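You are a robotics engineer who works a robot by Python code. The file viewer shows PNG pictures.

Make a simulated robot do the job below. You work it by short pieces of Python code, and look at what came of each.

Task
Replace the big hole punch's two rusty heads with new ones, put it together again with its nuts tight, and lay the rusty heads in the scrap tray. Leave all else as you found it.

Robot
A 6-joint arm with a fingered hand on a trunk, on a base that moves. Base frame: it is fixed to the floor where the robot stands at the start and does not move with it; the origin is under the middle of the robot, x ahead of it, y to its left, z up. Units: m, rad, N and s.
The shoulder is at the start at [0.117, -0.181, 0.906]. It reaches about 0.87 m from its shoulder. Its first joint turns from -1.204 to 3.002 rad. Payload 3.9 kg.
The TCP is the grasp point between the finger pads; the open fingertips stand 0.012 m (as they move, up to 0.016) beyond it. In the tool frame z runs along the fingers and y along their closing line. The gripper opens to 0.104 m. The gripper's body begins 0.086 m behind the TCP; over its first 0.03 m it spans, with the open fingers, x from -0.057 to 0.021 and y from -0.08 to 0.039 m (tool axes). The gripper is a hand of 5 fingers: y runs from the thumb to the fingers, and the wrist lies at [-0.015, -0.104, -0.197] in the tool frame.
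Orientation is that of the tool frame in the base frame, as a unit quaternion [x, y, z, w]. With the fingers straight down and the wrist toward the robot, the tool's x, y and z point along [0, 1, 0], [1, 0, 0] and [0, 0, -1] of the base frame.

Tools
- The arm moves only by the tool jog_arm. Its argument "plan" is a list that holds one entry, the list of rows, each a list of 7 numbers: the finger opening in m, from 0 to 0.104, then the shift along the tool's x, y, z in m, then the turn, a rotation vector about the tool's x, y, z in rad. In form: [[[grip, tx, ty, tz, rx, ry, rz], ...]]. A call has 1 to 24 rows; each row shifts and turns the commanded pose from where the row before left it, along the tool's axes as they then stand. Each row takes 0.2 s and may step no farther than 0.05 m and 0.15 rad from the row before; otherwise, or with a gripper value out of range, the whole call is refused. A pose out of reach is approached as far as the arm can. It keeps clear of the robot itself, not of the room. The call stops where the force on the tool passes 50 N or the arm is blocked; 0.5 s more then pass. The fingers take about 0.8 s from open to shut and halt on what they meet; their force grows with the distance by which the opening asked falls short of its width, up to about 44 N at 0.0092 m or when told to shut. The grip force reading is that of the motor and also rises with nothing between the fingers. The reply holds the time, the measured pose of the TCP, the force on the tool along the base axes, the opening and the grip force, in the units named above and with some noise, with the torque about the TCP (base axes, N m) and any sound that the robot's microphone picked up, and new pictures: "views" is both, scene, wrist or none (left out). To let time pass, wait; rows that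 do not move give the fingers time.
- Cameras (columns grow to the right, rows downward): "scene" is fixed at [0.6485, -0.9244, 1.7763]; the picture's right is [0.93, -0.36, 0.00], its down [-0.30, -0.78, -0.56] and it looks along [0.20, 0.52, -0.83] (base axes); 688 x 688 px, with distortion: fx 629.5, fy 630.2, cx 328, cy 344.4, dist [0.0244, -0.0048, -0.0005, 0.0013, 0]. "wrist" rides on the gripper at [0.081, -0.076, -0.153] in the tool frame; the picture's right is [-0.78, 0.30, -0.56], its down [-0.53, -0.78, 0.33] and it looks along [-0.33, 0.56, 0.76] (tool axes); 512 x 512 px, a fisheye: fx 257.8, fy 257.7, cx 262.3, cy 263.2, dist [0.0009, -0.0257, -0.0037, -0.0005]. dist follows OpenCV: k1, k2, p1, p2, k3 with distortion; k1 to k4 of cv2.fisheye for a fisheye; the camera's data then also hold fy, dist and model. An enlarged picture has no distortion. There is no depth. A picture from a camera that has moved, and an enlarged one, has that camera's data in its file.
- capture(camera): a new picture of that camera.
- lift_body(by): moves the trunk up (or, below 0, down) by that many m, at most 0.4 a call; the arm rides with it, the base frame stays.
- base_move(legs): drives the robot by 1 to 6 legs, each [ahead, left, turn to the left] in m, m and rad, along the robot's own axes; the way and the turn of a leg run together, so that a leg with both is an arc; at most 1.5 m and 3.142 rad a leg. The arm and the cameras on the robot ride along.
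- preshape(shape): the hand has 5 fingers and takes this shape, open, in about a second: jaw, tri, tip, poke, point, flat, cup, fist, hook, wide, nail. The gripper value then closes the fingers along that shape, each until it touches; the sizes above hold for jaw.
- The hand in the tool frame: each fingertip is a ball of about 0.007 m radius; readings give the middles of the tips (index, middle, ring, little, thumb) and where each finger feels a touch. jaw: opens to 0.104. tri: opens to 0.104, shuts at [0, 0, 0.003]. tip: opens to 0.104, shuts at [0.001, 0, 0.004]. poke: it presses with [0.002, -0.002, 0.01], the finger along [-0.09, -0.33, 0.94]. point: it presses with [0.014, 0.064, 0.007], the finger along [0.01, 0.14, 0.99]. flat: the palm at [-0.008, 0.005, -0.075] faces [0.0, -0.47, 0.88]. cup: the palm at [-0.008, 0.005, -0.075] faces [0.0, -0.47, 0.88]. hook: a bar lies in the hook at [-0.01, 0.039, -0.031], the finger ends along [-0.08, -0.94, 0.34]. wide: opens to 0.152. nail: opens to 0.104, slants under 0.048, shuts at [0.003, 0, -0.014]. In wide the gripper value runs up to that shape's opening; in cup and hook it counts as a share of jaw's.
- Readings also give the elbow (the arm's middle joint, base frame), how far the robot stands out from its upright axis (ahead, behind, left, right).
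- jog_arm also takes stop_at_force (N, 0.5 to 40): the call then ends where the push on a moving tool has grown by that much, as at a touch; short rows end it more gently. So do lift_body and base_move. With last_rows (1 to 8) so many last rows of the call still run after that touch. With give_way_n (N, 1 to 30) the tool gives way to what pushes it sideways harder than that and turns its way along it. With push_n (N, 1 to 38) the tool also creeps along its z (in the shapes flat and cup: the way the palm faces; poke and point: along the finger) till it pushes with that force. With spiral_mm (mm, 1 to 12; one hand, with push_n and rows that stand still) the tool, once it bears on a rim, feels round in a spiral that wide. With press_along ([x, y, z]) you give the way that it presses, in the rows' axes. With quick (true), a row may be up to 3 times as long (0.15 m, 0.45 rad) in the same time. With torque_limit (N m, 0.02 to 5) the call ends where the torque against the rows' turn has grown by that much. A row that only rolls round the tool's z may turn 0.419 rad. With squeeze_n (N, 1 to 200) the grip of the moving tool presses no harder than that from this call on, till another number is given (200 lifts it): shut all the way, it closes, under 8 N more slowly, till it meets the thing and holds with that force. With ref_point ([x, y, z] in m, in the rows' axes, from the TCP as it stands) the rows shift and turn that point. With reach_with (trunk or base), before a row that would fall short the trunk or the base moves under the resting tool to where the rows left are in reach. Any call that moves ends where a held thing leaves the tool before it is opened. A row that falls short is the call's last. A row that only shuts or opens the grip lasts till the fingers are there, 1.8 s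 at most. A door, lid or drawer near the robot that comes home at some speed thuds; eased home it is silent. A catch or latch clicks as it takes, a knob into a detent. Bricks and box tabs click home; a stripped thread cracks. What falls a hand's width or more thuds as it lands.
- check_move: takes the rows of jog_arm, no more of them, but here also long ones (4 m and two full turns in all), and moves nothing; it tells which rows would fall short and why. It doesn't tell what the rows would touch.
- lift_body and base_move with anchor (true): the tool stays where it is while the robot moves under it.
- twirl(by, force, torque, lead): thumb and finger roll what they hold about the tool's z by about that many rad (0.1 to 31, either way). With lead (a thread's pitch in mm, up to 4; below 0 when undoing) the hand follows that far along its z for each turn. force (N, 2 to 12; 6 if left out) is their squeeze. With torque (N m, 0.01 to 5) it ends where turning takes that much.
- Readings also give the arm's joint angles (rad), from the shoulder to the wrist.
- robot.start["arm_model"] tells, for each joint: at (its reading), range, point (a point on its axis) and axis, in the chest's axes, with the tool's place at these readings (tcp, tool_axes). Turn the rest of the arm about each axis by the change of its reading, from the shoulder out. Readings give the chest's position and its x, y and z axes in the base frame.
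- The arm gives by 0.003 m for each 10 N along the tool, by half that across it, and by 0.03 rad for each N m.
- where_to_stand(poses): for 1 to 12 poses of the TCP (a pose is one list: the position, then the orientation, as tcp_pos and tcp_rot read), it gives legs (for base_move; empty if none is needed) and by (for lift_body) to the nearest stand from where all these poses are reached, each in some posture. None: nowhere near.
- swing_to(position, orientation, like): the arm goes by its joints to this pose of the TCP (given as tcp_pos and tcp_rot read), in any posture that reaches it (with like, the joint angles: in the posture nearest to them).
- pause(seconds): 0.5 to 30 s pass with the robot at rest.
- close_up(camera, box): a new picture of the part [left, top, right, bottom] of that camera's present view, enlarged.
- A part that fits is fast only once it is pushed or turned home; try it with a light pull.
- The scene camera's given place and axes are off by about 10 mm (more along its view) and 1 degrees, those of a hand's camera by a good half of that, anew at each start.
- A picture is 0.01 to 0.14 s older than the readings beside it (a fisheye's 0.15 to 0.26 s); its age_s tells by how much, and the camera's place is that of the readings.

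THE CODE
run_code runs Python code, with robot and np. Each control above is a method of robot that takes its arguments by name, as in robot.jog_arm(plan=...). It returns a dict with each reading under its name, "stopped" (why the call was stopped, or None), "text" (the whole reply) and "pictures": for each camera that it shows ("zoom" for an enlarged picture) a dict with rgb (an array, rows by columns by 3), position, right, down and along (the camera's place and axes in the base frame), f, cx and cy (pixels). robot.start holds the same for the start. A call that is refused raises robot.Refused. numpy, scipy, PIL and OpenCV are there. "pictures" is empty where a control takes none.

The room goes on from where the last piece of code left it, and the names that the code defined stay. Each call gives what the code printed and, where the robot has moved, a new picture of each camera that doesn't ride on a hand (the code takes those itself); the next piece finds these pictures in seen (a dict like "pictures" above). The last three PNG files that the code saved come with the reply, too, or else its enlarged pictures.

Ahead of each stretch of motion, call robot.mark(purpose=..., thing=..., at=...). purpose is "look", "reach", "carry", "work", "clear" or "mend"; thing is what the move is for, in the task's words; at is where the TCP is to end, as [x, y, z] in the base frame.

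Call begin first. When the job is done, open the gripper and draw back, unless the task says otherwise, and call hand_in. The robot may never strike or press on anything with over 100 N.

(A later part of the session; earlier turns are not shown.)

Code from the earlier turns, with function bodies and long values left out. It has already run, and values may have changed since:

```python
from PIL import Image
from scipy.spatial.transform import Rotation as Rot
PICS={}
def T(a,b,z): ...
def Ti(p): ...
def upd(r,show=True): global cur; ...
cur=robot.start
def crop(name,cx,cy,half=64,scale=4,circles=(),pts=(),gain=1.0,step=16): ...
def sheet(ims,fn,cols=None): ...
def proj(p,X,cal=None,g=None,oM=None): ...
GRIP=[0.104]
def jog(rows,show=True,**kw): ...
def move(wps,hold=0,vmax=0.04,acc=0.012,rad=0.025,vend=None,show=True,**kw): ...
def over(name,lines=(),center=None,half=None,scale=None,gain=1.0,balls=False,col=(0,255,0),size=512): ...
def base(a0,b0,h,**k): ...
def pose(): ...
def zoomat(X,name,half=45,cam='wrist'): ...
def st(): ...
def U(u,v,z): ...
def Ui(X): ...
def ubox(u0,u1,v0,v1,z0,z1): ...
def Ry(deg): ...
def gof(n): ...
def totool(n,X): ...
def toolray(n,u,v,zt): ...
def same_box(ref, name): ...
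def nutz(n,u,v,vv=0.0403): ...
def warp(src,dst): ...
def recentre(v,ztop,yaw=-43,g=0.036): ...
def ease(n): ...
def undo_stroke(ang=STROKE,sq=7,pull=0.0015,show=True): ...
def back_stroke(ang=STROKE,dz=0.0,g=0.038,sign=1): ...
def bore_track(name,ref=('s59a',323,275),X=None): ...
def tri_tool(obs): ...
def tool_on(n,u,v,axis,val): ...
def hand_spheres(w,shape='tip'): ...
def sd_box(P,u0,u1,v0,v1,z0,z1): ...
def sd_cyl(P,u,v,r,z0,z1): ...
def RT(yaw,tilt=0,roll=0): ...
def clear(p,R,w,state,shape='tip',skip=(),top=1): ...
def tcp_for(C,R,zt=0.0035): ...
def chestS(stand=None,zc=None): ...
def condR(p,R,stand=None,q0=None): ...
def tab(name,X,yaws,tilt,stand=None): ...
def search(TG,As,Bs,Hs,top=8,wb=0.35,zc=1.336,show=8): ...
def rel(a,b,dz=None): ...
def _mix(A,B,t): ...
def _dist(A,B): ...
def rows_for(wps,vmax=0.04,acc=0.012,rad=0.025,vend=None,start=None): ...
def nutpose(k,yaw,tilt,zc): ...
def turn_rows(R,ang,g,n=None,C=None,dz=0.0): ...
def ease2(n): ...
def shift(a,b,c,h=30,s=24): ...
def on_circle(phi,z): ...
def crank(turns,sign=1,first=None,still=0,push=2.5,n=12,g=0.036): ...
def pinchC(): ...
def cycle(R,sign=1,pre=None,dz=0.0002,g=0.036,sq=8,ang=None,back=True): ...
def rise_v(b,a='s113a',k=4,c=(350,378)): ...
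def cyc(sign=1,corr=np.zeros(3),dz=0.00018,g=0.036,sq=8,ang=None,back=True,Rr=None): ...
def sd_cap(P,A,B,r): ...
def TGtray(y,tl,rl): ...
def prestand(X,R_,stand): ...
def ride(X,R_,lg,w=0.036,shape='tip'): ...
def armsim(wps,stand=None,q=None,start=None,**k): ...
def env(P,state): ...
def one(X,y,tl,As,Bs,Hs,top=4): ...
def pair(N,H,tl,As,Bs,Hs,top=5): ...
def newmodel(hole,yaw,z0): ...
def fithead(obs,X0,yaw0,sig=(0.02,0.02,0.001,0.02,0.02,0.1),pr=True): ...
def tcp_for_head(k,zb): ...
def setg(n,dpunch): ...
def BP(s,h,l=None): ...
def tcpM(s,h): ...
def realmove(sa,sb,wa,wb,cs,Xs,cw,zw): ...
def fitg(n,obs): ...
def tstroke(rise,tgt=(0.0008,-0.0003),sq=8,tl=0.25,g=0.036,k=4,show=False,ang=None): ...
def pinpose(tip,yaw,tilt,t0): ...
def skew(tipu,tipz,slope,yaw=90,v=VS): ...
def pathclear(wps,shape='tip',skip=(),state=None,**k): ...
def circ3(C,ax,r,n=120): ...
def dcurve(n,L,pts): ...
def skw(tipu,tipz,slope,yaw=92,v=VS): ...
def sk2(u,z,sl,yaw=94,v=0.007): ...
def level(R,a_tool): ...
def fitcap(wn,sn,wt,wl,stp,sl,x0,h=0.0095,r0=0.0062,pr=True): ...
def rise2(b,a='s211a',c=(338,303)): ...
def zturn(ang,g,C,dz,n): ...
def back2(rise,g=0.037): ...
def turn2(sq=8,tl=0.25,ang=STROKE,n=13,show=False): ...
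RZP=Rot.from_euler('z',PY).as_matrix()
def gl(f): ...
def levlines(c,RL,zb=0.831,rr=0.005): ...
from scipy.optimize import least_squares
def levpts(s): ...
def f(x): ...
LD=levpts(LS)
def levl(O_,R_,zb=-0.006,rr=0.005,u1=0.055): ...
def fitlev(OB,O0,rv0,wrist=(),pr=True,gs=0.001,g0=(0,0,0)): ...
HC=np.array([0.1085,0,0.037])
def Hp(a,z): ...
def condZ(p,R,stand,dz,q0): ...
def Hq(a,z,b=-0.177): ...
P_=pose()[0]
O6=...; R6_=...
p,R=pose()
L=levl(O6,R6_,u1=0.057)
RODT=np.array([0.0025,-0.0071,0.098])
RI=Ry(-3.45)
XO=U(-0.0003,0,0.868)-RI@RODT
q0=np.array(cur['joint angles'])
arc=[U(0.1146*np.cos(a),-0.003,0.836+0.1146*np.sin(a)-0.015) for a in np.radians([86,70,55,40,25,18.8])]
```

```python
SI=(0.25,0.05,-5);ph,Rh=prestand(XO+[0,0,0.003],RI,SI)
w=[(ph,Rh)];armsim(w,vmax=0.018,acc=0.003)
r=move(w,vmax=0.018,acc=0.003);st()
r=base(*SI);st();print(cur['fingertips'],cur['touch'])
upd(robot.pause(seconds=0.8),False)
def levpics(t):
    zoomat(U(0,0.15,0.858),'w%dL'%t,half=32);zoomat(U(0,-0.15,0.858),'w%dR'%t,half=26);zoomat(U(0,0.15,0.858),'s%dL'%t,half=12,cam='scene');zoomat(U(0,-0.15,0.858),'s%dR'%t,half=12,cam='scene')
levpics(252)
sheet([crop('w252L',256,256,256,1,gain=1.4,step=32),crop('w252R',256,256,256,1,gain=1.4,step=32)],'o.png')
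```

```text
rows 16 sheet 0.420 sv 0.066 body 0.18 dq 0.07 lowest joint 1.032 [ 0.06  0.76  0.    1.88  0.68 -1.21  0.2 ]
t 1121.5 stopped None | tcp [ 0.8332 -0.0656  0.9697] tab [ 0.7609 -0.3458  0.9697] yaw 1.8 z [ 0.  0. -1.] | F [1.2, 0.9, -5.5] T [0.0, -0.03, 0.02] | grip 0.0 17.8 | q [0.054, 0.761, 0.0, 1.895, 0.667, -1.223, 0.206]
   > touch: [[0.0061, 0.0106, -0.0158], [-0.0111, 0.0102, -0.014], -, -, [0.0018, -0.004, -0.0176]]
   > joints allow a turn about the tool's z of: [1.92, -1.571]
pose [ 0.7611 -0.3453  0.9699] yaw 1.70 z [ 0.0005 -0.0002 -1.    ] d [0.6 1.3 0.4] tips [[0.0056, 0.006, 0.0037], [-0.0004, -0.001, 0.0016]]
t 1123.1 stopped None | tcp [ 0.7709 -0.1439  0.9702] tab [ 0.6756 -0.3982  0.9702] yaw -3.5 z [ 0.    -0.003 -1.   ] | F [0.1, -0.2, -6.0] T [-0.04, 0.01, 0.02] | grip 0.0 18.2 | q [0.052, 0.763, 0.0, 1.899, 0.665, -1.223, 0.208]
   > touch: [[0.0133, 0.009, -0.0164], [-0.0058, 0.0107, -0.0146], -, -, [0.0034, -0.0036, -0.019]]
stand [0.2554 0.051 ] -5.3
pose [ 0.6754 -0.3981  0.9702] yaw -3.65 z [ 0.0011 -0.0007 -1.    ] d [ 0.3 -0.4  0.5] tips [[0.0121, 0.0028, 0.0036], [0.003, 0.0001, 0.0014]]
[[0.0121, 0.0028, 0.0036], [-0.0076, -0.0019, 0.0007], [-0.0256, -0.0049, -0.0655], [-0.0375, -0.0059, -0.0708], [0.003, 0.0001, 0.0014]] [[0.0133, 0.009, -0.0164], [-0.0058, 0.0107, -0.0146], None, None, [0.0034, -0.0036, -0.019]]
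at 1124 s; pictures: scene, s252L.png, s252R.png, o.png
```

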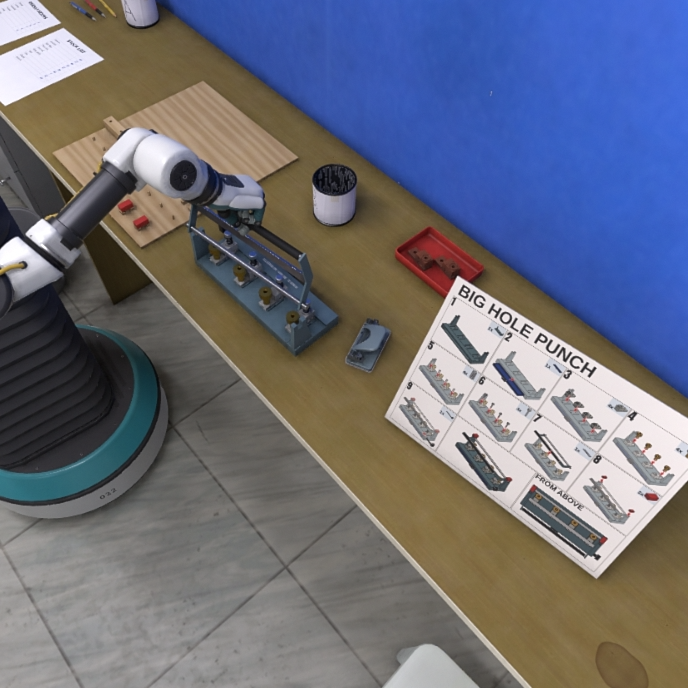

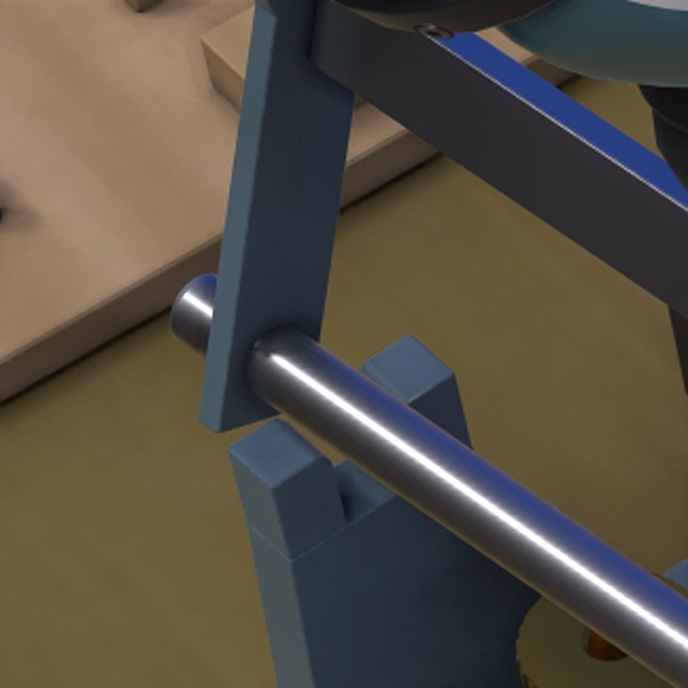

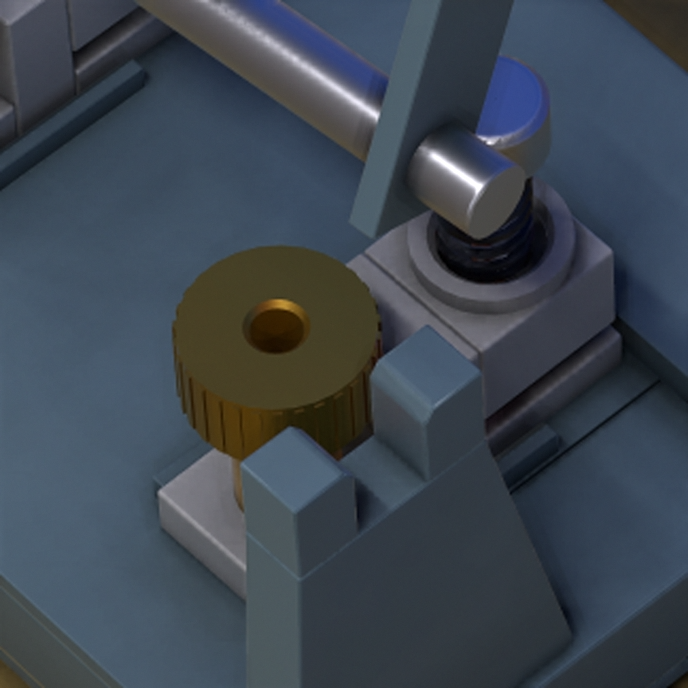

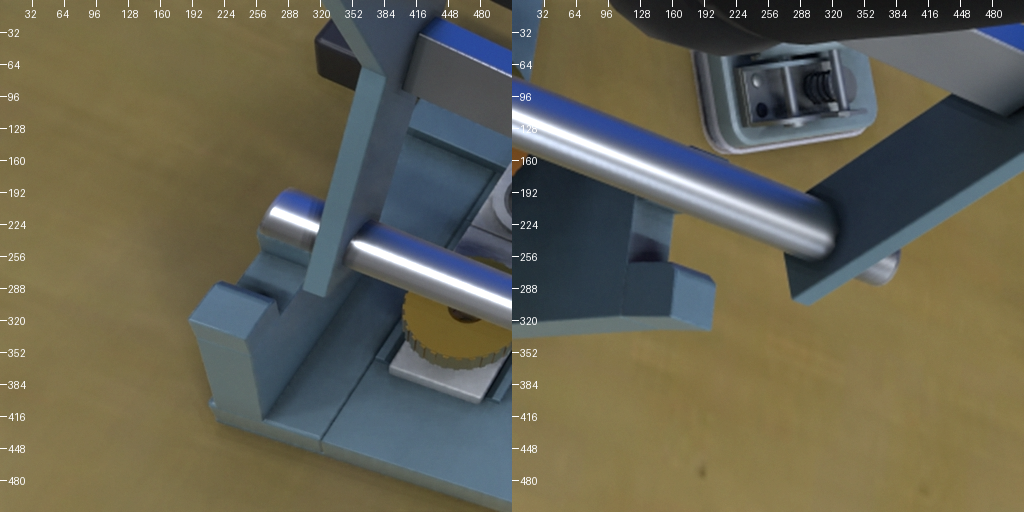

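```python
FKP={'Lo':U(-0.0153,0.1572,0.8445),'Li':U(-0.0153,0.1474,0.8445),'Ri':U(-0.0147,-0.1482,0.8445),'Ro':U(-0.0147,-0.1577,0.8445)}
def fitlev2(OB,FO,O0,wrist,pitch0=-1.18,pr=True,pp=None):
    def f(x):
        R_=RZP@Rot.from_euler('ZXY',x[3:6]).as_matrix()
        for n in wrist: setg(n,x[6:9])
        e=[proj(n,x[:3]+R_@LD[k])[0]-[u,v] for n,u,v,k in OB]+[proj(n,FKP[k])[0]-[u,v] for n,u,v,k in FO]
        return np.r_[np.concatenate(e),x[6:9]/0.003,(x[5]-pitch0)/(pp or 0.1)]
    s=least_squares(f,np.r_[O0,0,0,pitch0,0,0,0],x_scale=1e-3);f(s.x);x=s.x;R_=RZP@Rot.from_euler('ZXY',x[3:6]).as_matrix();O=x[:3].copy()
    if pr:
        print('rod mid',Ui(O).round(4),'yaw,roll,pitch',np.degrees(x[3:6]).round(2),'g',(x[6:]*1000).round(1),'res',s.fun[:-4].round(1))
        print('   L',Ui(O+R_@[0,0.153,0]).round(4),'R',Ui(O+R_@[0,-0.153,0]).round(4),'handle',Ui(O+R_@HC).round(4))
    return O,R_
O7,R7=fitlev2([('w252L',304,291,'rtLo'),('w252L',325,297,'rtLi'),('w252L',363,69,'etLo'),('w252L',385,78,'etLi'),('w252L',274,211,'rodL'),('w252R',281,299,'rtRi'),('w252R',295,305,'rtRo'),('s252L',198,419,'rtLo'),('s252L',219,433,'rtLi'),('s252R',349,222,'rtRi'),('s252R',372,237,'rtRo'),('s252R',498,202,'rodR')],
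 [('w252L',189,320,'Lo'),('w252L',246,340,'Li'),('w252R',160,316,'Ri'),('w252R',199,330,'Ro')],U(0,0,0.87),('w252L','w252R'))
L=levl(O7,R7,u1=0.057)+ubox(-0.0153,-0.006,0.1474,0.1572,0.831,0.8445)+ubox(-0.0147,-0.006,-0.1577,-0.1482,0.831,0.8445)
sheet([over('w252L',L,gain=1.4,center=(290,250),half=128,scale=3),over('w252R',L,gain=1.4,center=(250,250),half=128,scale=3),over('s252L',L,gain=1.4,center=(300,400),half=192,scale=2),over('s252R',L,gain=1.4,center=(400,330),half=192,scale=2)],'o.png',cols=2)
```

```text
rod mid [ 0.0011 -0.0066  0.8788] yaw,roll,pitch [  3.31  -1.64 -57.18] g [-1.3 -1.9  3.9] res [-22.7  43.8 -20.4  44.6   1.7   4.6   5.1   5.2 -25.6  43.5  27.  -60.9  29.2 -62.1  53.2 -30.1  50.7 -30.  -29.7  12.6 -30.1  14.9 -23.7  25.5   9.2  -2.6
   9.   -2.7  -8.3  -2.4  -7.8  -2.6]
   L [-0.0078  0.1461  0.8744] R [ 0.0099 -0.1592  0.8831] handle [ 0.0285 -0.0018  0.9899]
at 1124 s; pictures: o.png
```

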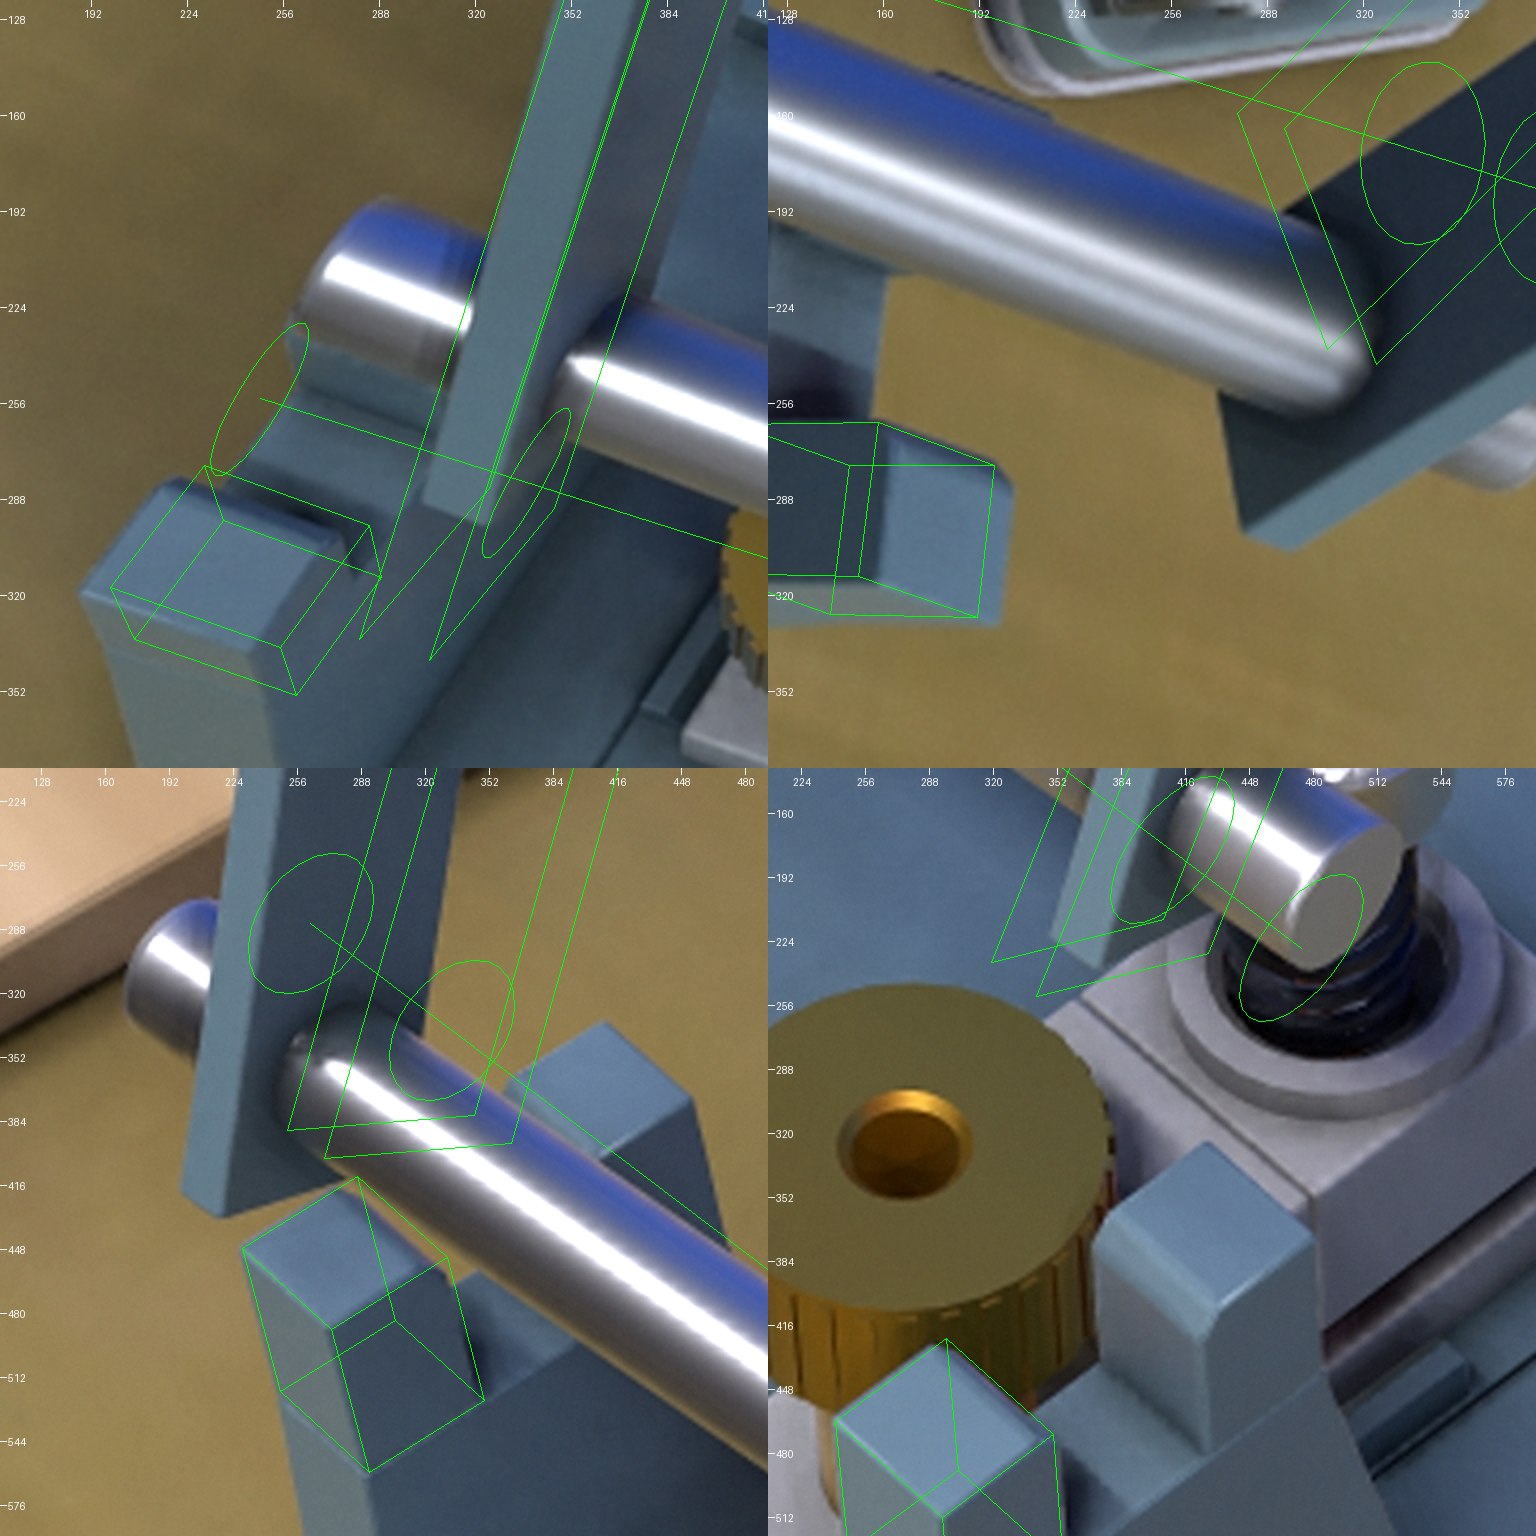

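```python
ims=[]
for i in range(6):
    r_=robot.close_up(camera='scene',box=[180,200,330,350]);p_=r_['pictures']['zoom'];PICS['tmp%d'%i]=p_;print(r_.get('clock'),end=' ')
    ims.append(Image.fromarray(p_['rgb']).resize((510,510)))
sheet(ims,'o.png',cols=3)
```

```text
None None None None None None
at 1124 s; pictures: o.png
```

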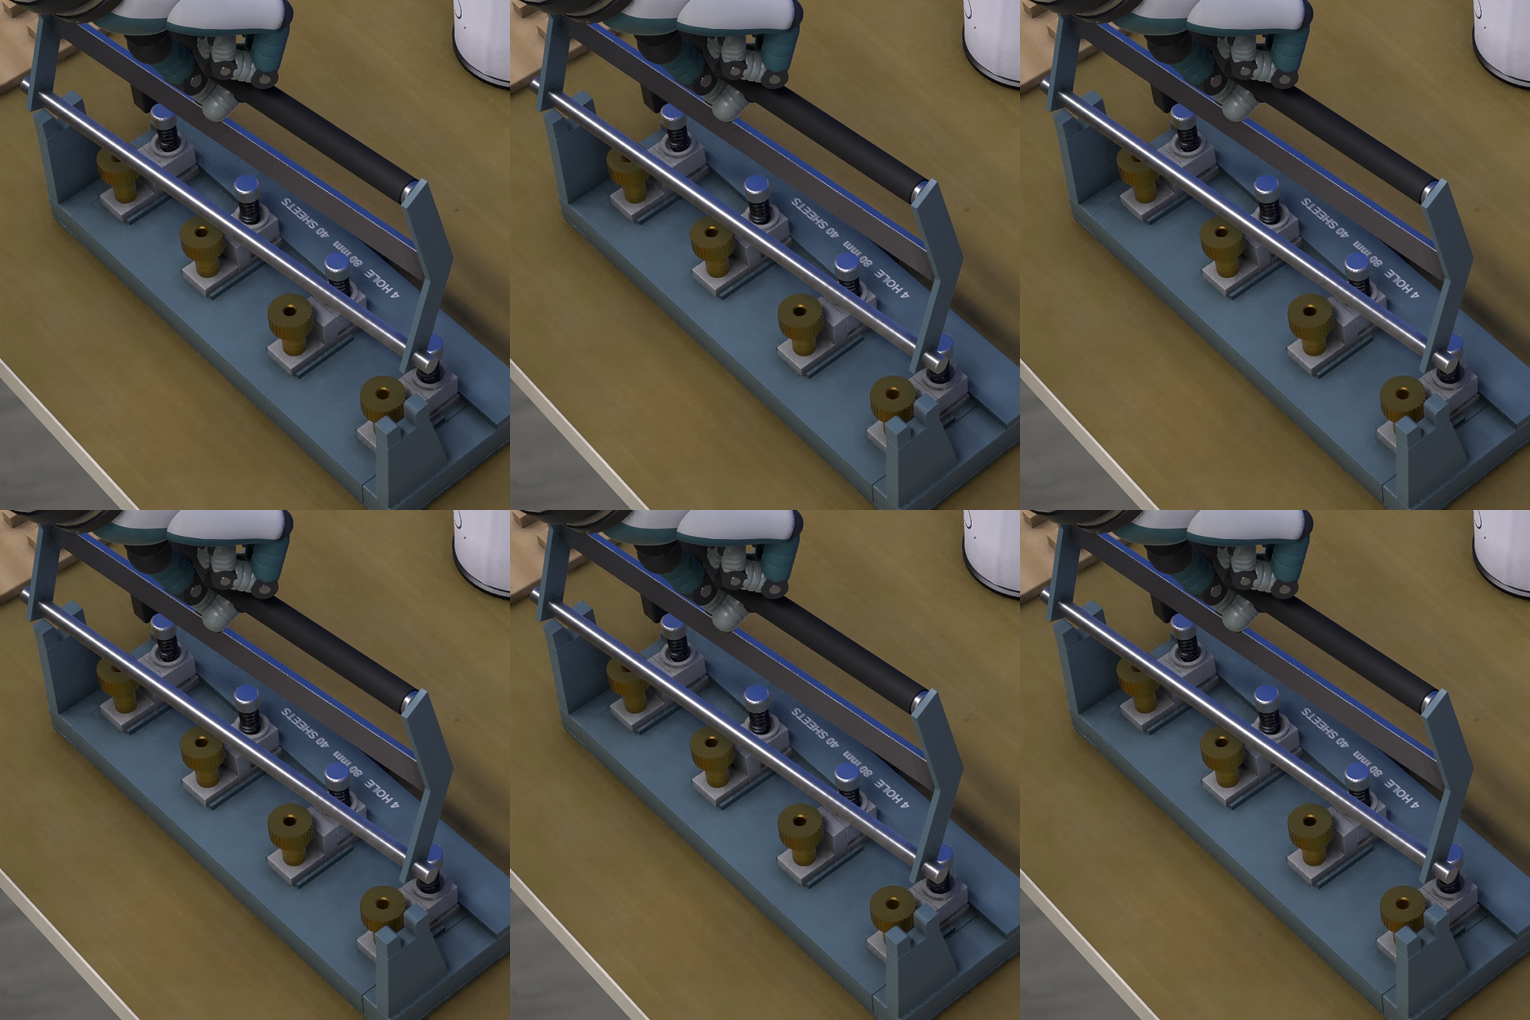

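```python
ims=[]
for i,dt in enumerate((1.5,0.5,0.6)):
    upd(robot.pause(seconds=dt),False)
    p_=robot.close_up(camera='scene',box=[180,200,330,350])['pictures']['zoom'];ims.append(Image.fromarray(p_['rgb']).resize((510,510)))
    print(cur['clock'],cur['fingertips'][0],cur['fingertips'][1],cur['fingertips'][4],cur['touch'],cur['force'],cur['ft_torque'])
sheet(ims,'o.png',cols=3)
```

```text
1125.4 [0.0091, 0.0055, 0.0039] [-0.0078, -0.0026, 0.0005] [0.0021, -0.0007, 0.0008] [[0.0105, 0.0093, -0.0153], [-0.0062, 0.0099, -0.0147], None, None, [0.0034, -0.0037, -0.0192]] [-0.4, -0.2, -5.2] [-0.02, 0.03, 0.01]
1125.9 [0.0091, 0.0055, 0.0039] [-0.0078, -0.0026, 0.0005] [0.0021, -0.0007, 0.0008] [[0.0097, 0.0086, -0.0166], [-0.0057, 0.01, -0.0154], None, None, [0.0031, -0.0038, -0.0192]] [0.8, -0.2, -4.9] [0.01, 0.04, 0.01]
1126.5 [0.0078, 0.0062, 0.0039] [-0.0086, -0.0022, 0.001] [0.0021, -0.0007, 0.0008] [[0.0091, 0.0103, -0.0163], [-0.0069, 0.0091, -0.0148], None, None, [0.0026, -0.0041, -0.0186]] [-0.6, 0.1, -7.0] [0.0, 0.01, -0.03]
at 1127 s; pictures: scene, o.png
```

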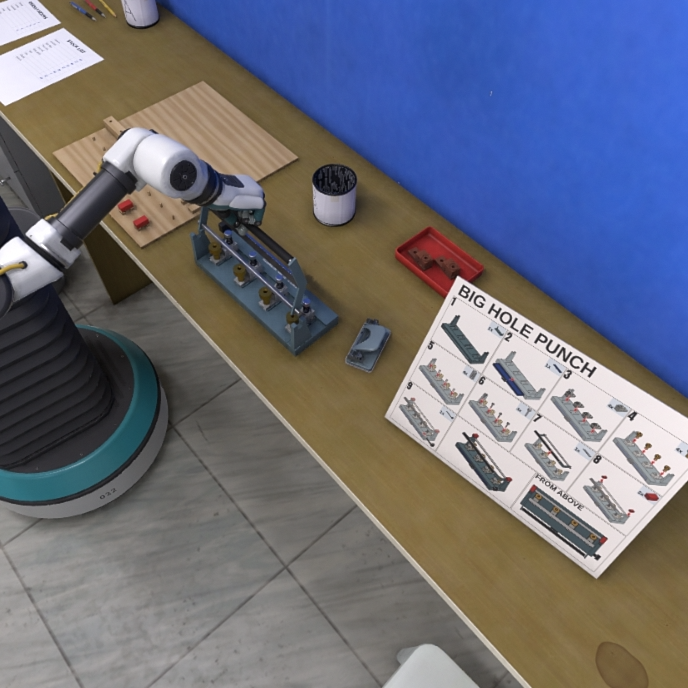

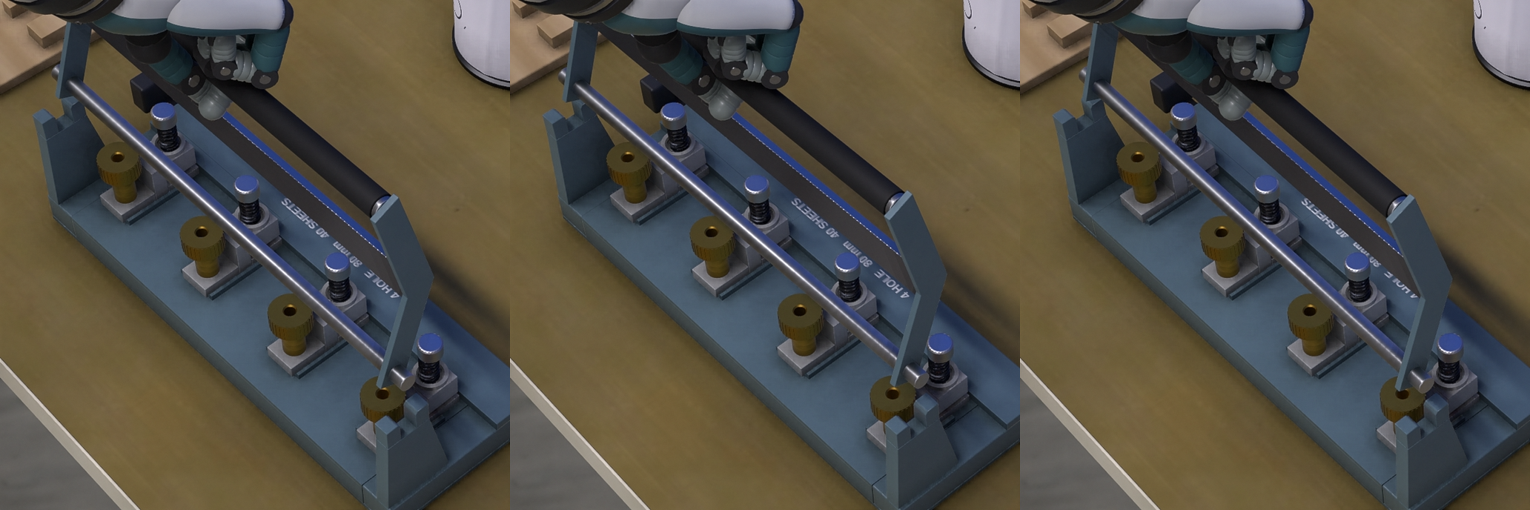

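```python
upd(robot.pause(seconds=3.5),False);levpics(253)
upd(robot.pause(seconds=0.5),False);levpics(254)
print(cur['fingertips'],cur['touch'])
sheet([crop('s253R',370,300,256,1,gain=1.4,step=32),crop('s254R',370,300,256,1,gain=1.4,step=32),crop('s254L',344,344,256,1,gain=1.4,step=32),crop('w253L',256,256,256,1,gain=1.4,step=32),crop('w254L',256,256,256,1,gain=1.4,step=32),crop('w254R',256,256,256,1,gain=1.4,step=32)],'o.png',cols=3)
```

```text
[[0.0079, 0.005, 0.0037], [-0.0096, -0.0026, 0.0023], [-0.0256, -0.0049, -0.0655], [-0.0375, -0.0059, -0.0708], [0.0007, -0.0012, 0.0015]] [[0.0087, 0.0101, -0.0157], [-0.0079, 0.0102, -0.0151], None, None, [0.0019, -0.0036, -0.0186]]
at 1131 s; pictures: scene, s254L.png, s254R.png, o.png
```

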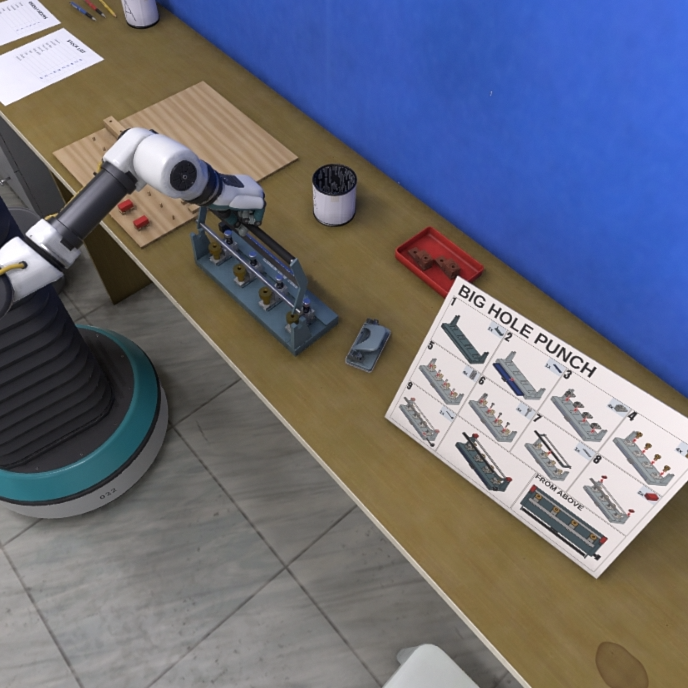

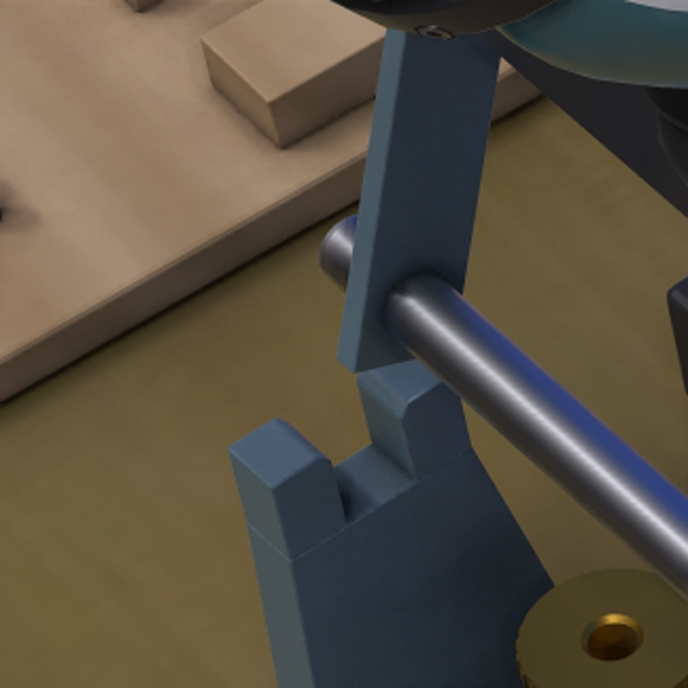

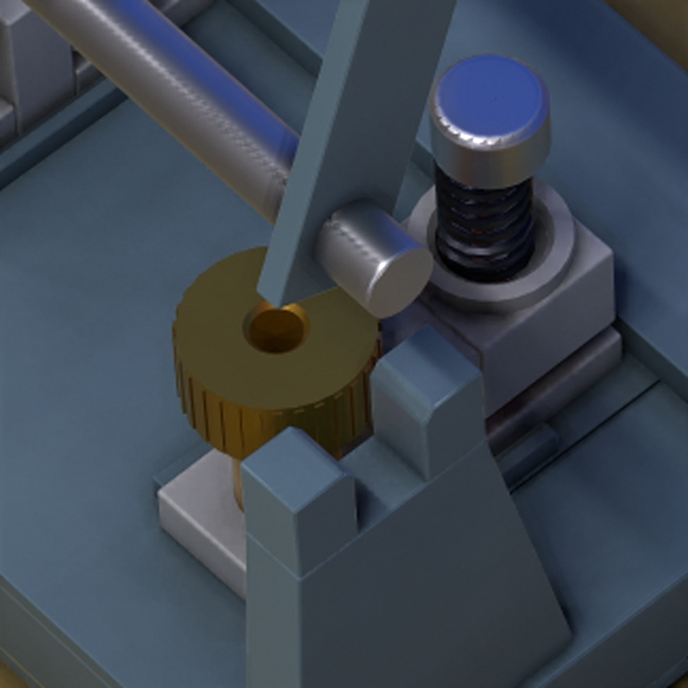

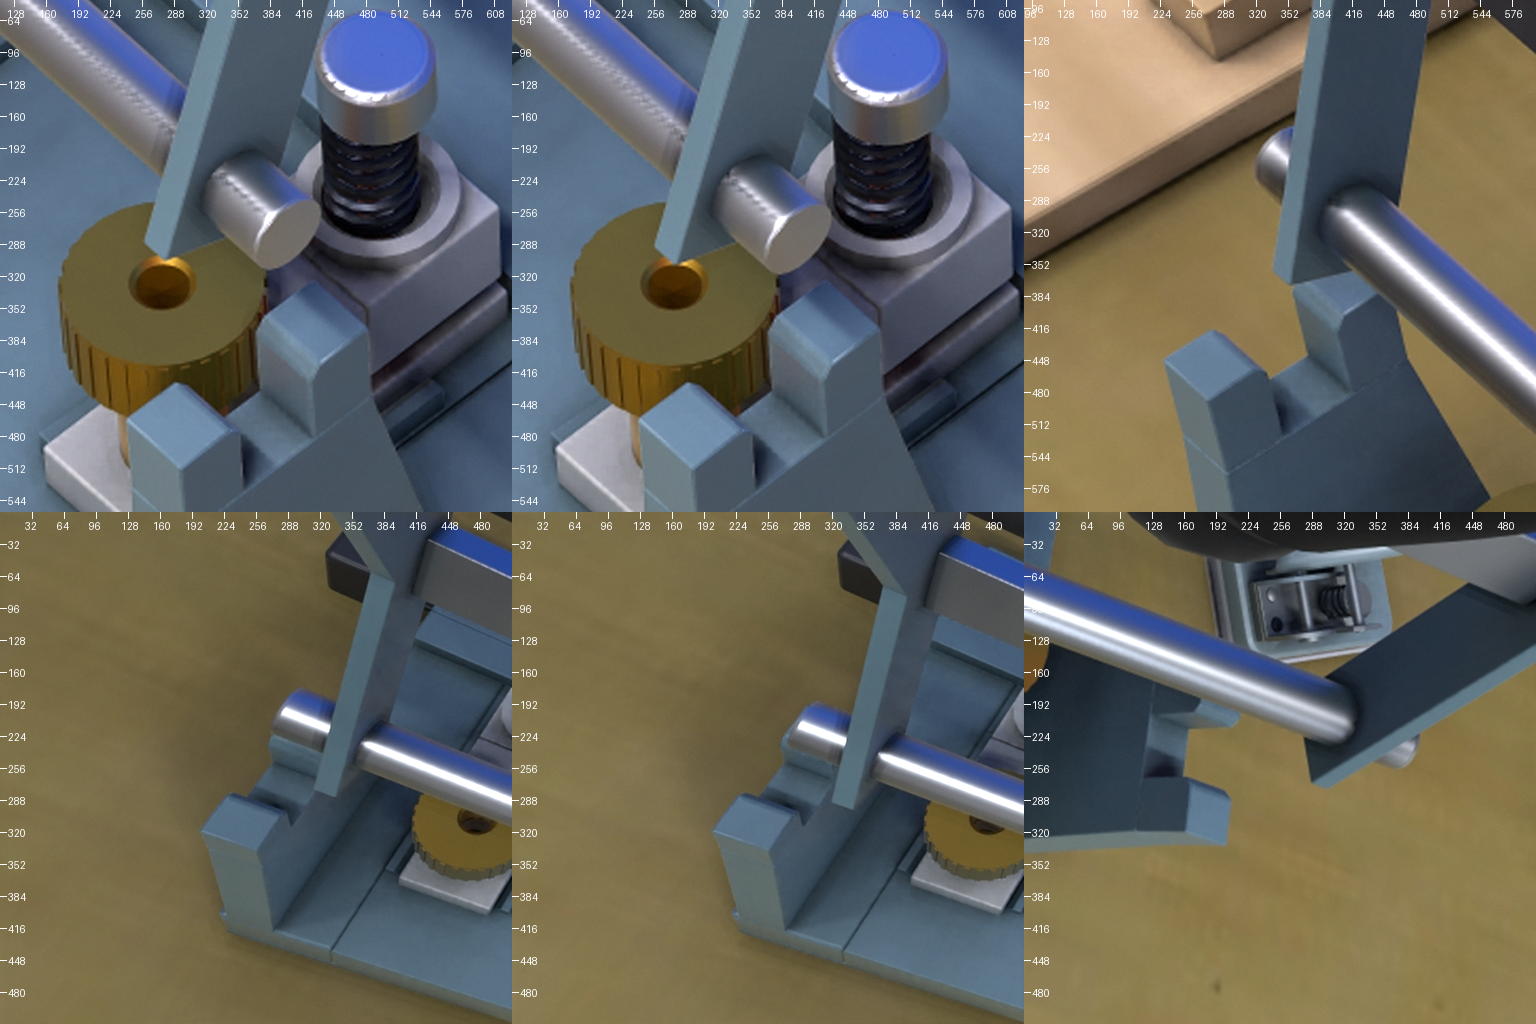

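```python
FO=[('w254L',201,319,'Lo'),('w254L',258,339,'Li'),('w254R',163,319,'Ri'),('w254R',203,333,'Ro')]
Wp=[('w254L',320,290,'rtLo'),('w254L',341,297,'rtLi'),('w254L',372,75,'etLo'),('w254L',395,83,'etLi'),('w254L',290,214,'rodL'),('w254R',288,270,'rtRi'),('w254R',302,275,'rtRo')]
Sp=[('s254L',337,358,'rtLo'),('s254L',355,373,'rtLi'),('s254R',257,291,'rtRi'),('s254R',278,308,'rtRo'),('s254R',400,283,'rodR')]
O7,R7=fitlev2(Wp+Sp,FO,U(0,0,0.87),('w254L','w254R'))
_=fitlev2(Wp,FO,U(0,0,0.87),('w254L','w254R'),pp=0.01)
_=fitlev2(Sp,[],U(0,0,0.87),(),pp=0.01)
print(Ui(pose()[0]).round(4))
for n in ('w254L','s254L','s254R'): print(n,PICS[n].get('age_s'))
```

```text
rod mid [ 0.0029 -0.0049  0.8751] yaw,roll,pitch [ -0.63  -1.82 -71.02] g [-0.4 -0.7  1.8] res [  0.7  -9.6   0.9  -8.6  -2.3  -2.1  -0.7   0.8   1.4 -11.9  -5.7  13.8  -3.3  14.9  -6.4   6.3  -7.5   6.2   6.7  -3.6   6.6  -2.1   8.3  -3.1   6.4   0.4
   6.2   0.2  -0.4  -0.6  -0.9  -0.8]
   L [0.0046 0.148  0.8702] R [ 0.0012 -0.1578  0.8799] handle [ 0.0032 -0.0013  0.9897]
rod mid [ 0.0043 -0.0055  0.8719] yaw,roll,pitch [ -0.03  -2.79 -67.95] g [-0.  -1.4  0.8] res [-0.2  0.4 -0.1  0.9 -0.6 -1.4  0.4  0.9  0.7 -0.7 -1.3 -0.5  1.2  0.5  0.1 -0.7  0.4 -0.7 -0.   0.7 -0.4  0.6]
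   L [0.0043 0.1474 0.8644] R [ 0.0042 -0.1583  0.8793] handle [0.0107 0.0001 0.9862]
rod mid [0.0097 0.0054 0.8604] yaw,roll,pitch [ -0.55  -0.7  -68.22] g [0. 0. 0.] res [ 0.6  0.  -0.6  0.1 -0.4 -1.8 -0.8 -0.3  1.2  2. ]
   L [0.0112 0.1584 0.8586] R [ 0.0082 -0.1476  0.8623] handle [0.0156 0.0067 0.9749]
[ 0.0068 -0.0031  0.9688]
w254L 0.211
s254L 0.079
s254R 0.079
at 1131 s; pictures: none, as the robot has not moved
```

```python
def glide(d,n=10,Rn=None,hold=0,**kw):
    p,R=pose();t=np.linspace(0,1,n+1);s=t**3*(10-15*t+6*t*t);rv=np.zeros(3) if Rn is None else Rot.from_matrix(R.T@Rn).as_rotvec();rows=[];Rc=R
    for ds in np.diff(s):
        rows.append([float(GRIP[0])]+[float(a) for a in Rc.T@(np.array(d)*ds)]+[float(a) for a in rv*ds]);Rc=Rc@Rot.from_rotvec(rv*ds).as_matrix()
    return jog(rows+[[float(GRIP[0]),0,0,0,0,0,0]]*hold,**kw)
r=glide(RZP@np.array([-0.0048,0.002,-0.011]),n=10,hold=6);st()
levpics(255)
upd(robot.pause(seconds=0.7),False);levpics(256)
sheet([crop('w255L',256,256,256,1,gain=1.4,step=32),crop('w255R',256,256,256,1,gain=1.4,step=32),crop('s255L',344,400,256,1,gain=1.4,step=32),crop('w256L',256,256,256,1,gain=1.4,step=32),crop('w256R',256,256,256,1,gain=1.4,step=32),crop('s256L',344,400,256,1,gain=1.4,step=32)],'o.png',cols=3)
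```

```text
t 1133.9 stopped None | tcp [ 0.7667 -0.1399  0.9573] tab [ 0.673  -0.393   0.9573] yaw -3.5 z [ 0.  0. -1.] | F [0.0, -0.1, -5.5] T [-0.02, -0.02, 0.0] | grip 0.0 18.1 | q [0.024, 0.754, 0.0, 1.897, 0.654, -1.196, 0.208]
   > mean force: [-0.02, 0.15, -5.79]
   > touch: [[0.0091, 0.0103, -0.0168], [-0.0077, 0.0097, -0.0149], -, -, [0.0028, -0.0038, -0.0189]]
   > joints allow a turn about the tool's z of: [1.92, -1.571]
pose [ 0.6734 -0.394   0.9576] yaw -3.61 z [-0.0009 -0.0001 -1.    ] d [-2.6 -0.2 -0.9] tips [[0.0079, 0.005, 0.0037], [0.0024, -0.0011, 0.0009]]
at 1135 s; pictures: scene, s256L.png, s256R.png, o.png
```

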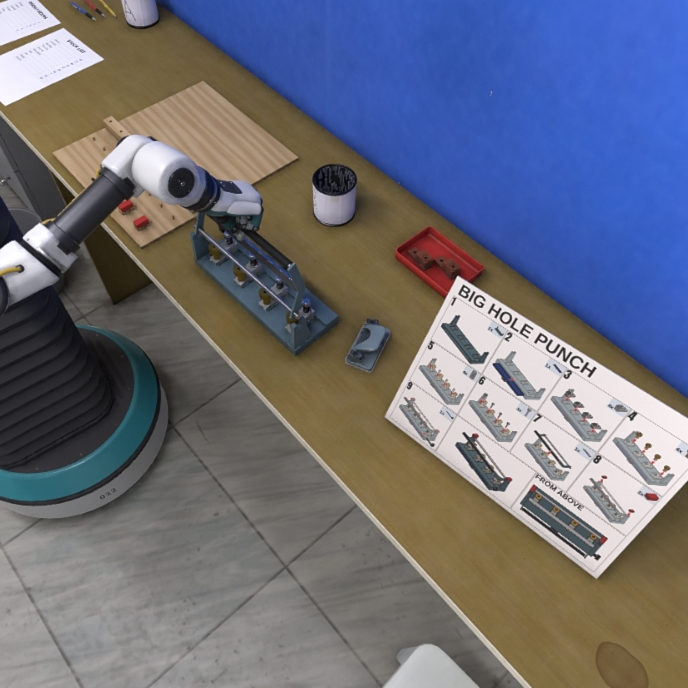

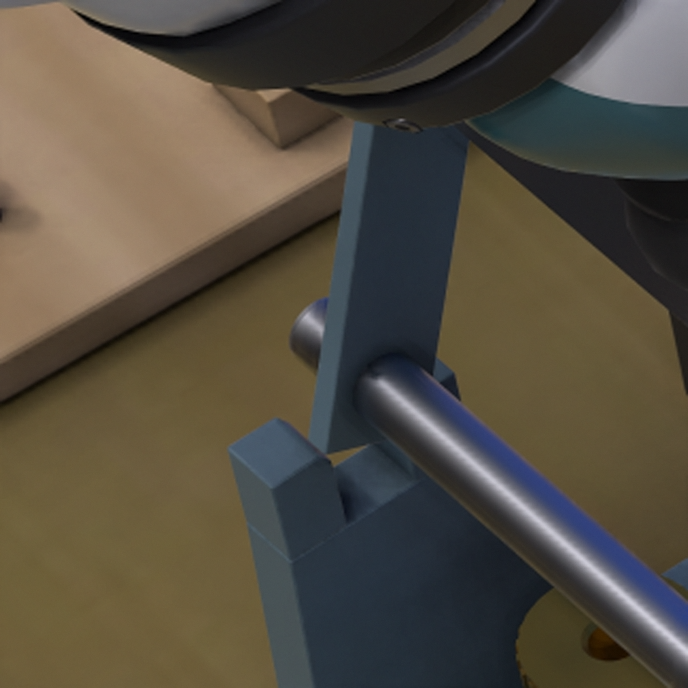

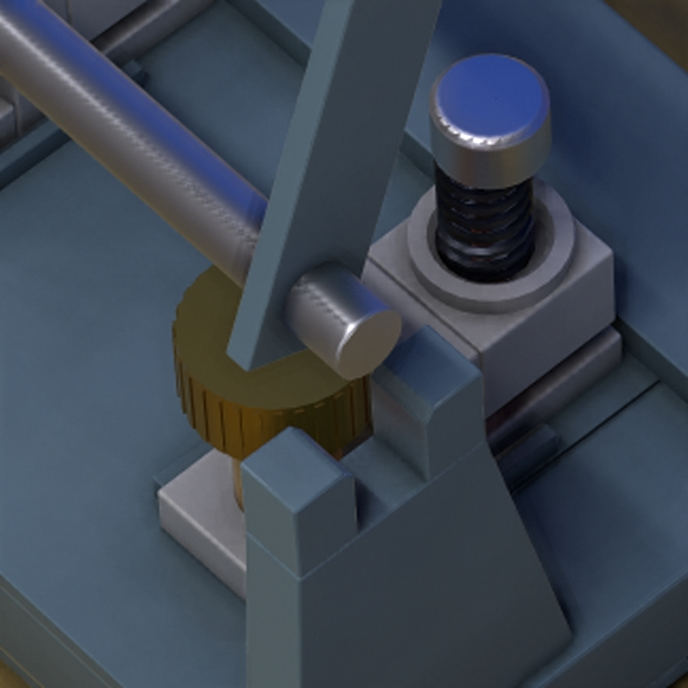

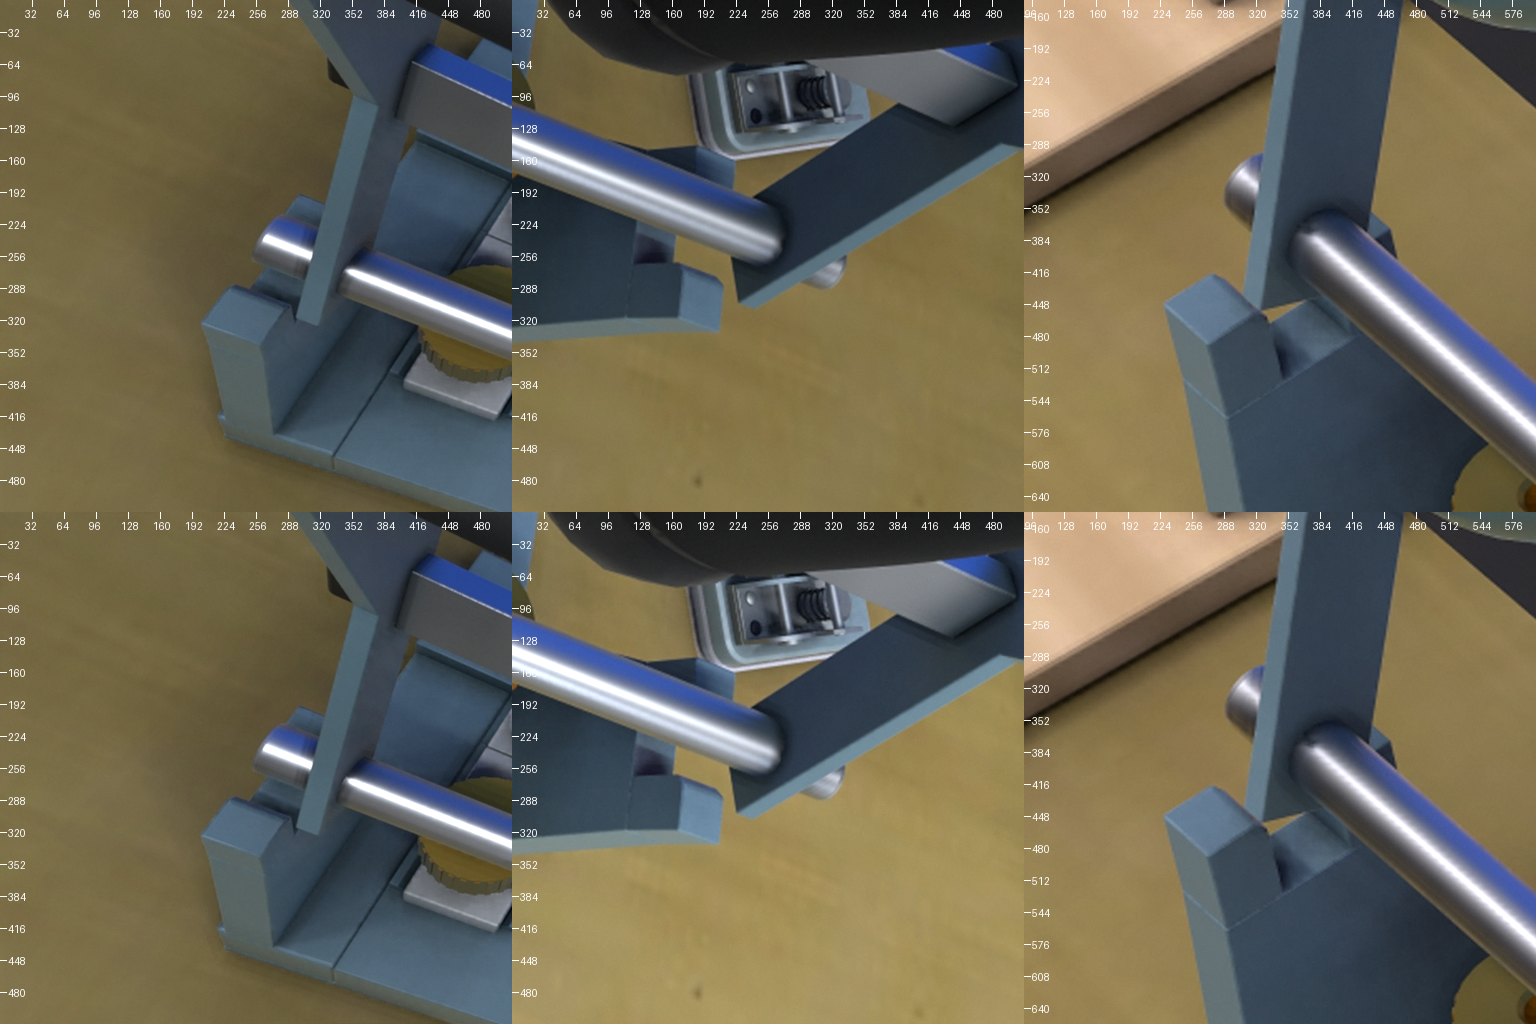

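```python
FO=[('w256L',201,323,'Lo'),('w256L',259,344,'Li'),('w256R',166,316,'Ri'),('w256R',208,332,'Ro')]
Wp=[('w256L',297,317,'rtLo'),('w256L',318,323,'rtLi'),('w256L',355,96,'etLo'),('w256L',378,104,'etLi'),('w256L',268,238,'rodL'),('w256R',225,301,'rtRi'),('w256R',240,307,'rtRo'),('w256R',489,142,'etRi')]
Sp=[('s256L',309,440,'rtLo'),('s256L',327,454,'rtLi'),('s256R',226,353,'rtRi'),('s256R',248,370,'rtRo'),('s256R',369,345,'rodR')]
O7,R7=fitlev2(Wp+Sp,FO,U(0,0,0.86),('w256L','w256R'))
L=levl(O7,R7,u1=0.057)+ubox(-0.0153,-0.006,0.1474,0.1572,0.831,0.8445)+ubox(-0.0147,-0.006,-0.1577,-0.1482,0.831,0.8445)
sheet([over('w256L',L,gain=1.4,center=(290,270),half=128,scale=3),over('w256R',L,gain=1.4,center=(250,250),half=128,scale=3),over('s256L',L,gain=1.4,center=(340,400),half=192,scale=2),over('s256R',L,gain=1.4,center=(340,400),half=192,scale=2)],'o.png',cols=2)
_=fitlev2(Wp,FO,U(0,0,0.86),('w256L','w256R'),pp=0.01)
print(Ui(pose()[0]).round(4))
```

```text
rod mid [-0.001  -0.0021  0.8622] yaw,roll,pitch [ -0.65  -2.07 -68.37] g [-1.  -1.6  1.6] res [-1.3 -0.9 -0.6  1.2 -2.2 -1.9 -0.4  1.1 -1.4 -2.   1.   0.6  2.4  0.7 -0.8 -0.6  1.6 -0.3  0.3  0.5  0.4 -0.3 -1.   1.1  2.3  1.6  2.2  1.5  3.8  1.9  0.1
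  0.2 -2.3 -1.5]
   L [0.0008 0.1508 0.8567] R [-0.0027 -0.155   0.8677] handle [0.0047 0.002  0.9766]
rod mid [-0.0008 -0.0027  0.8613] yaw,roll,pitch [ -0.62  -1.95 -68.43] g [-0.8 -2.   0.8] res [-0.3 -0.7  0.4  1.5 -0.7 -1.1  1.1  1.9 -0.5 -1.8  0.2  0.1  1.6  0.2 -1.5 -0.2 -1.1  0.2  0.8  0.7  1.3  0.5 -1.  -1.3]
   L [0.0009 0.1502 0.8561] R [-0.0024 -0.1556  0.8666] handle [0.0047 0.0012 0.9758]
[ 0.0029 -0.0008  0.9577]
at 1135 s; pictures: o.png
```

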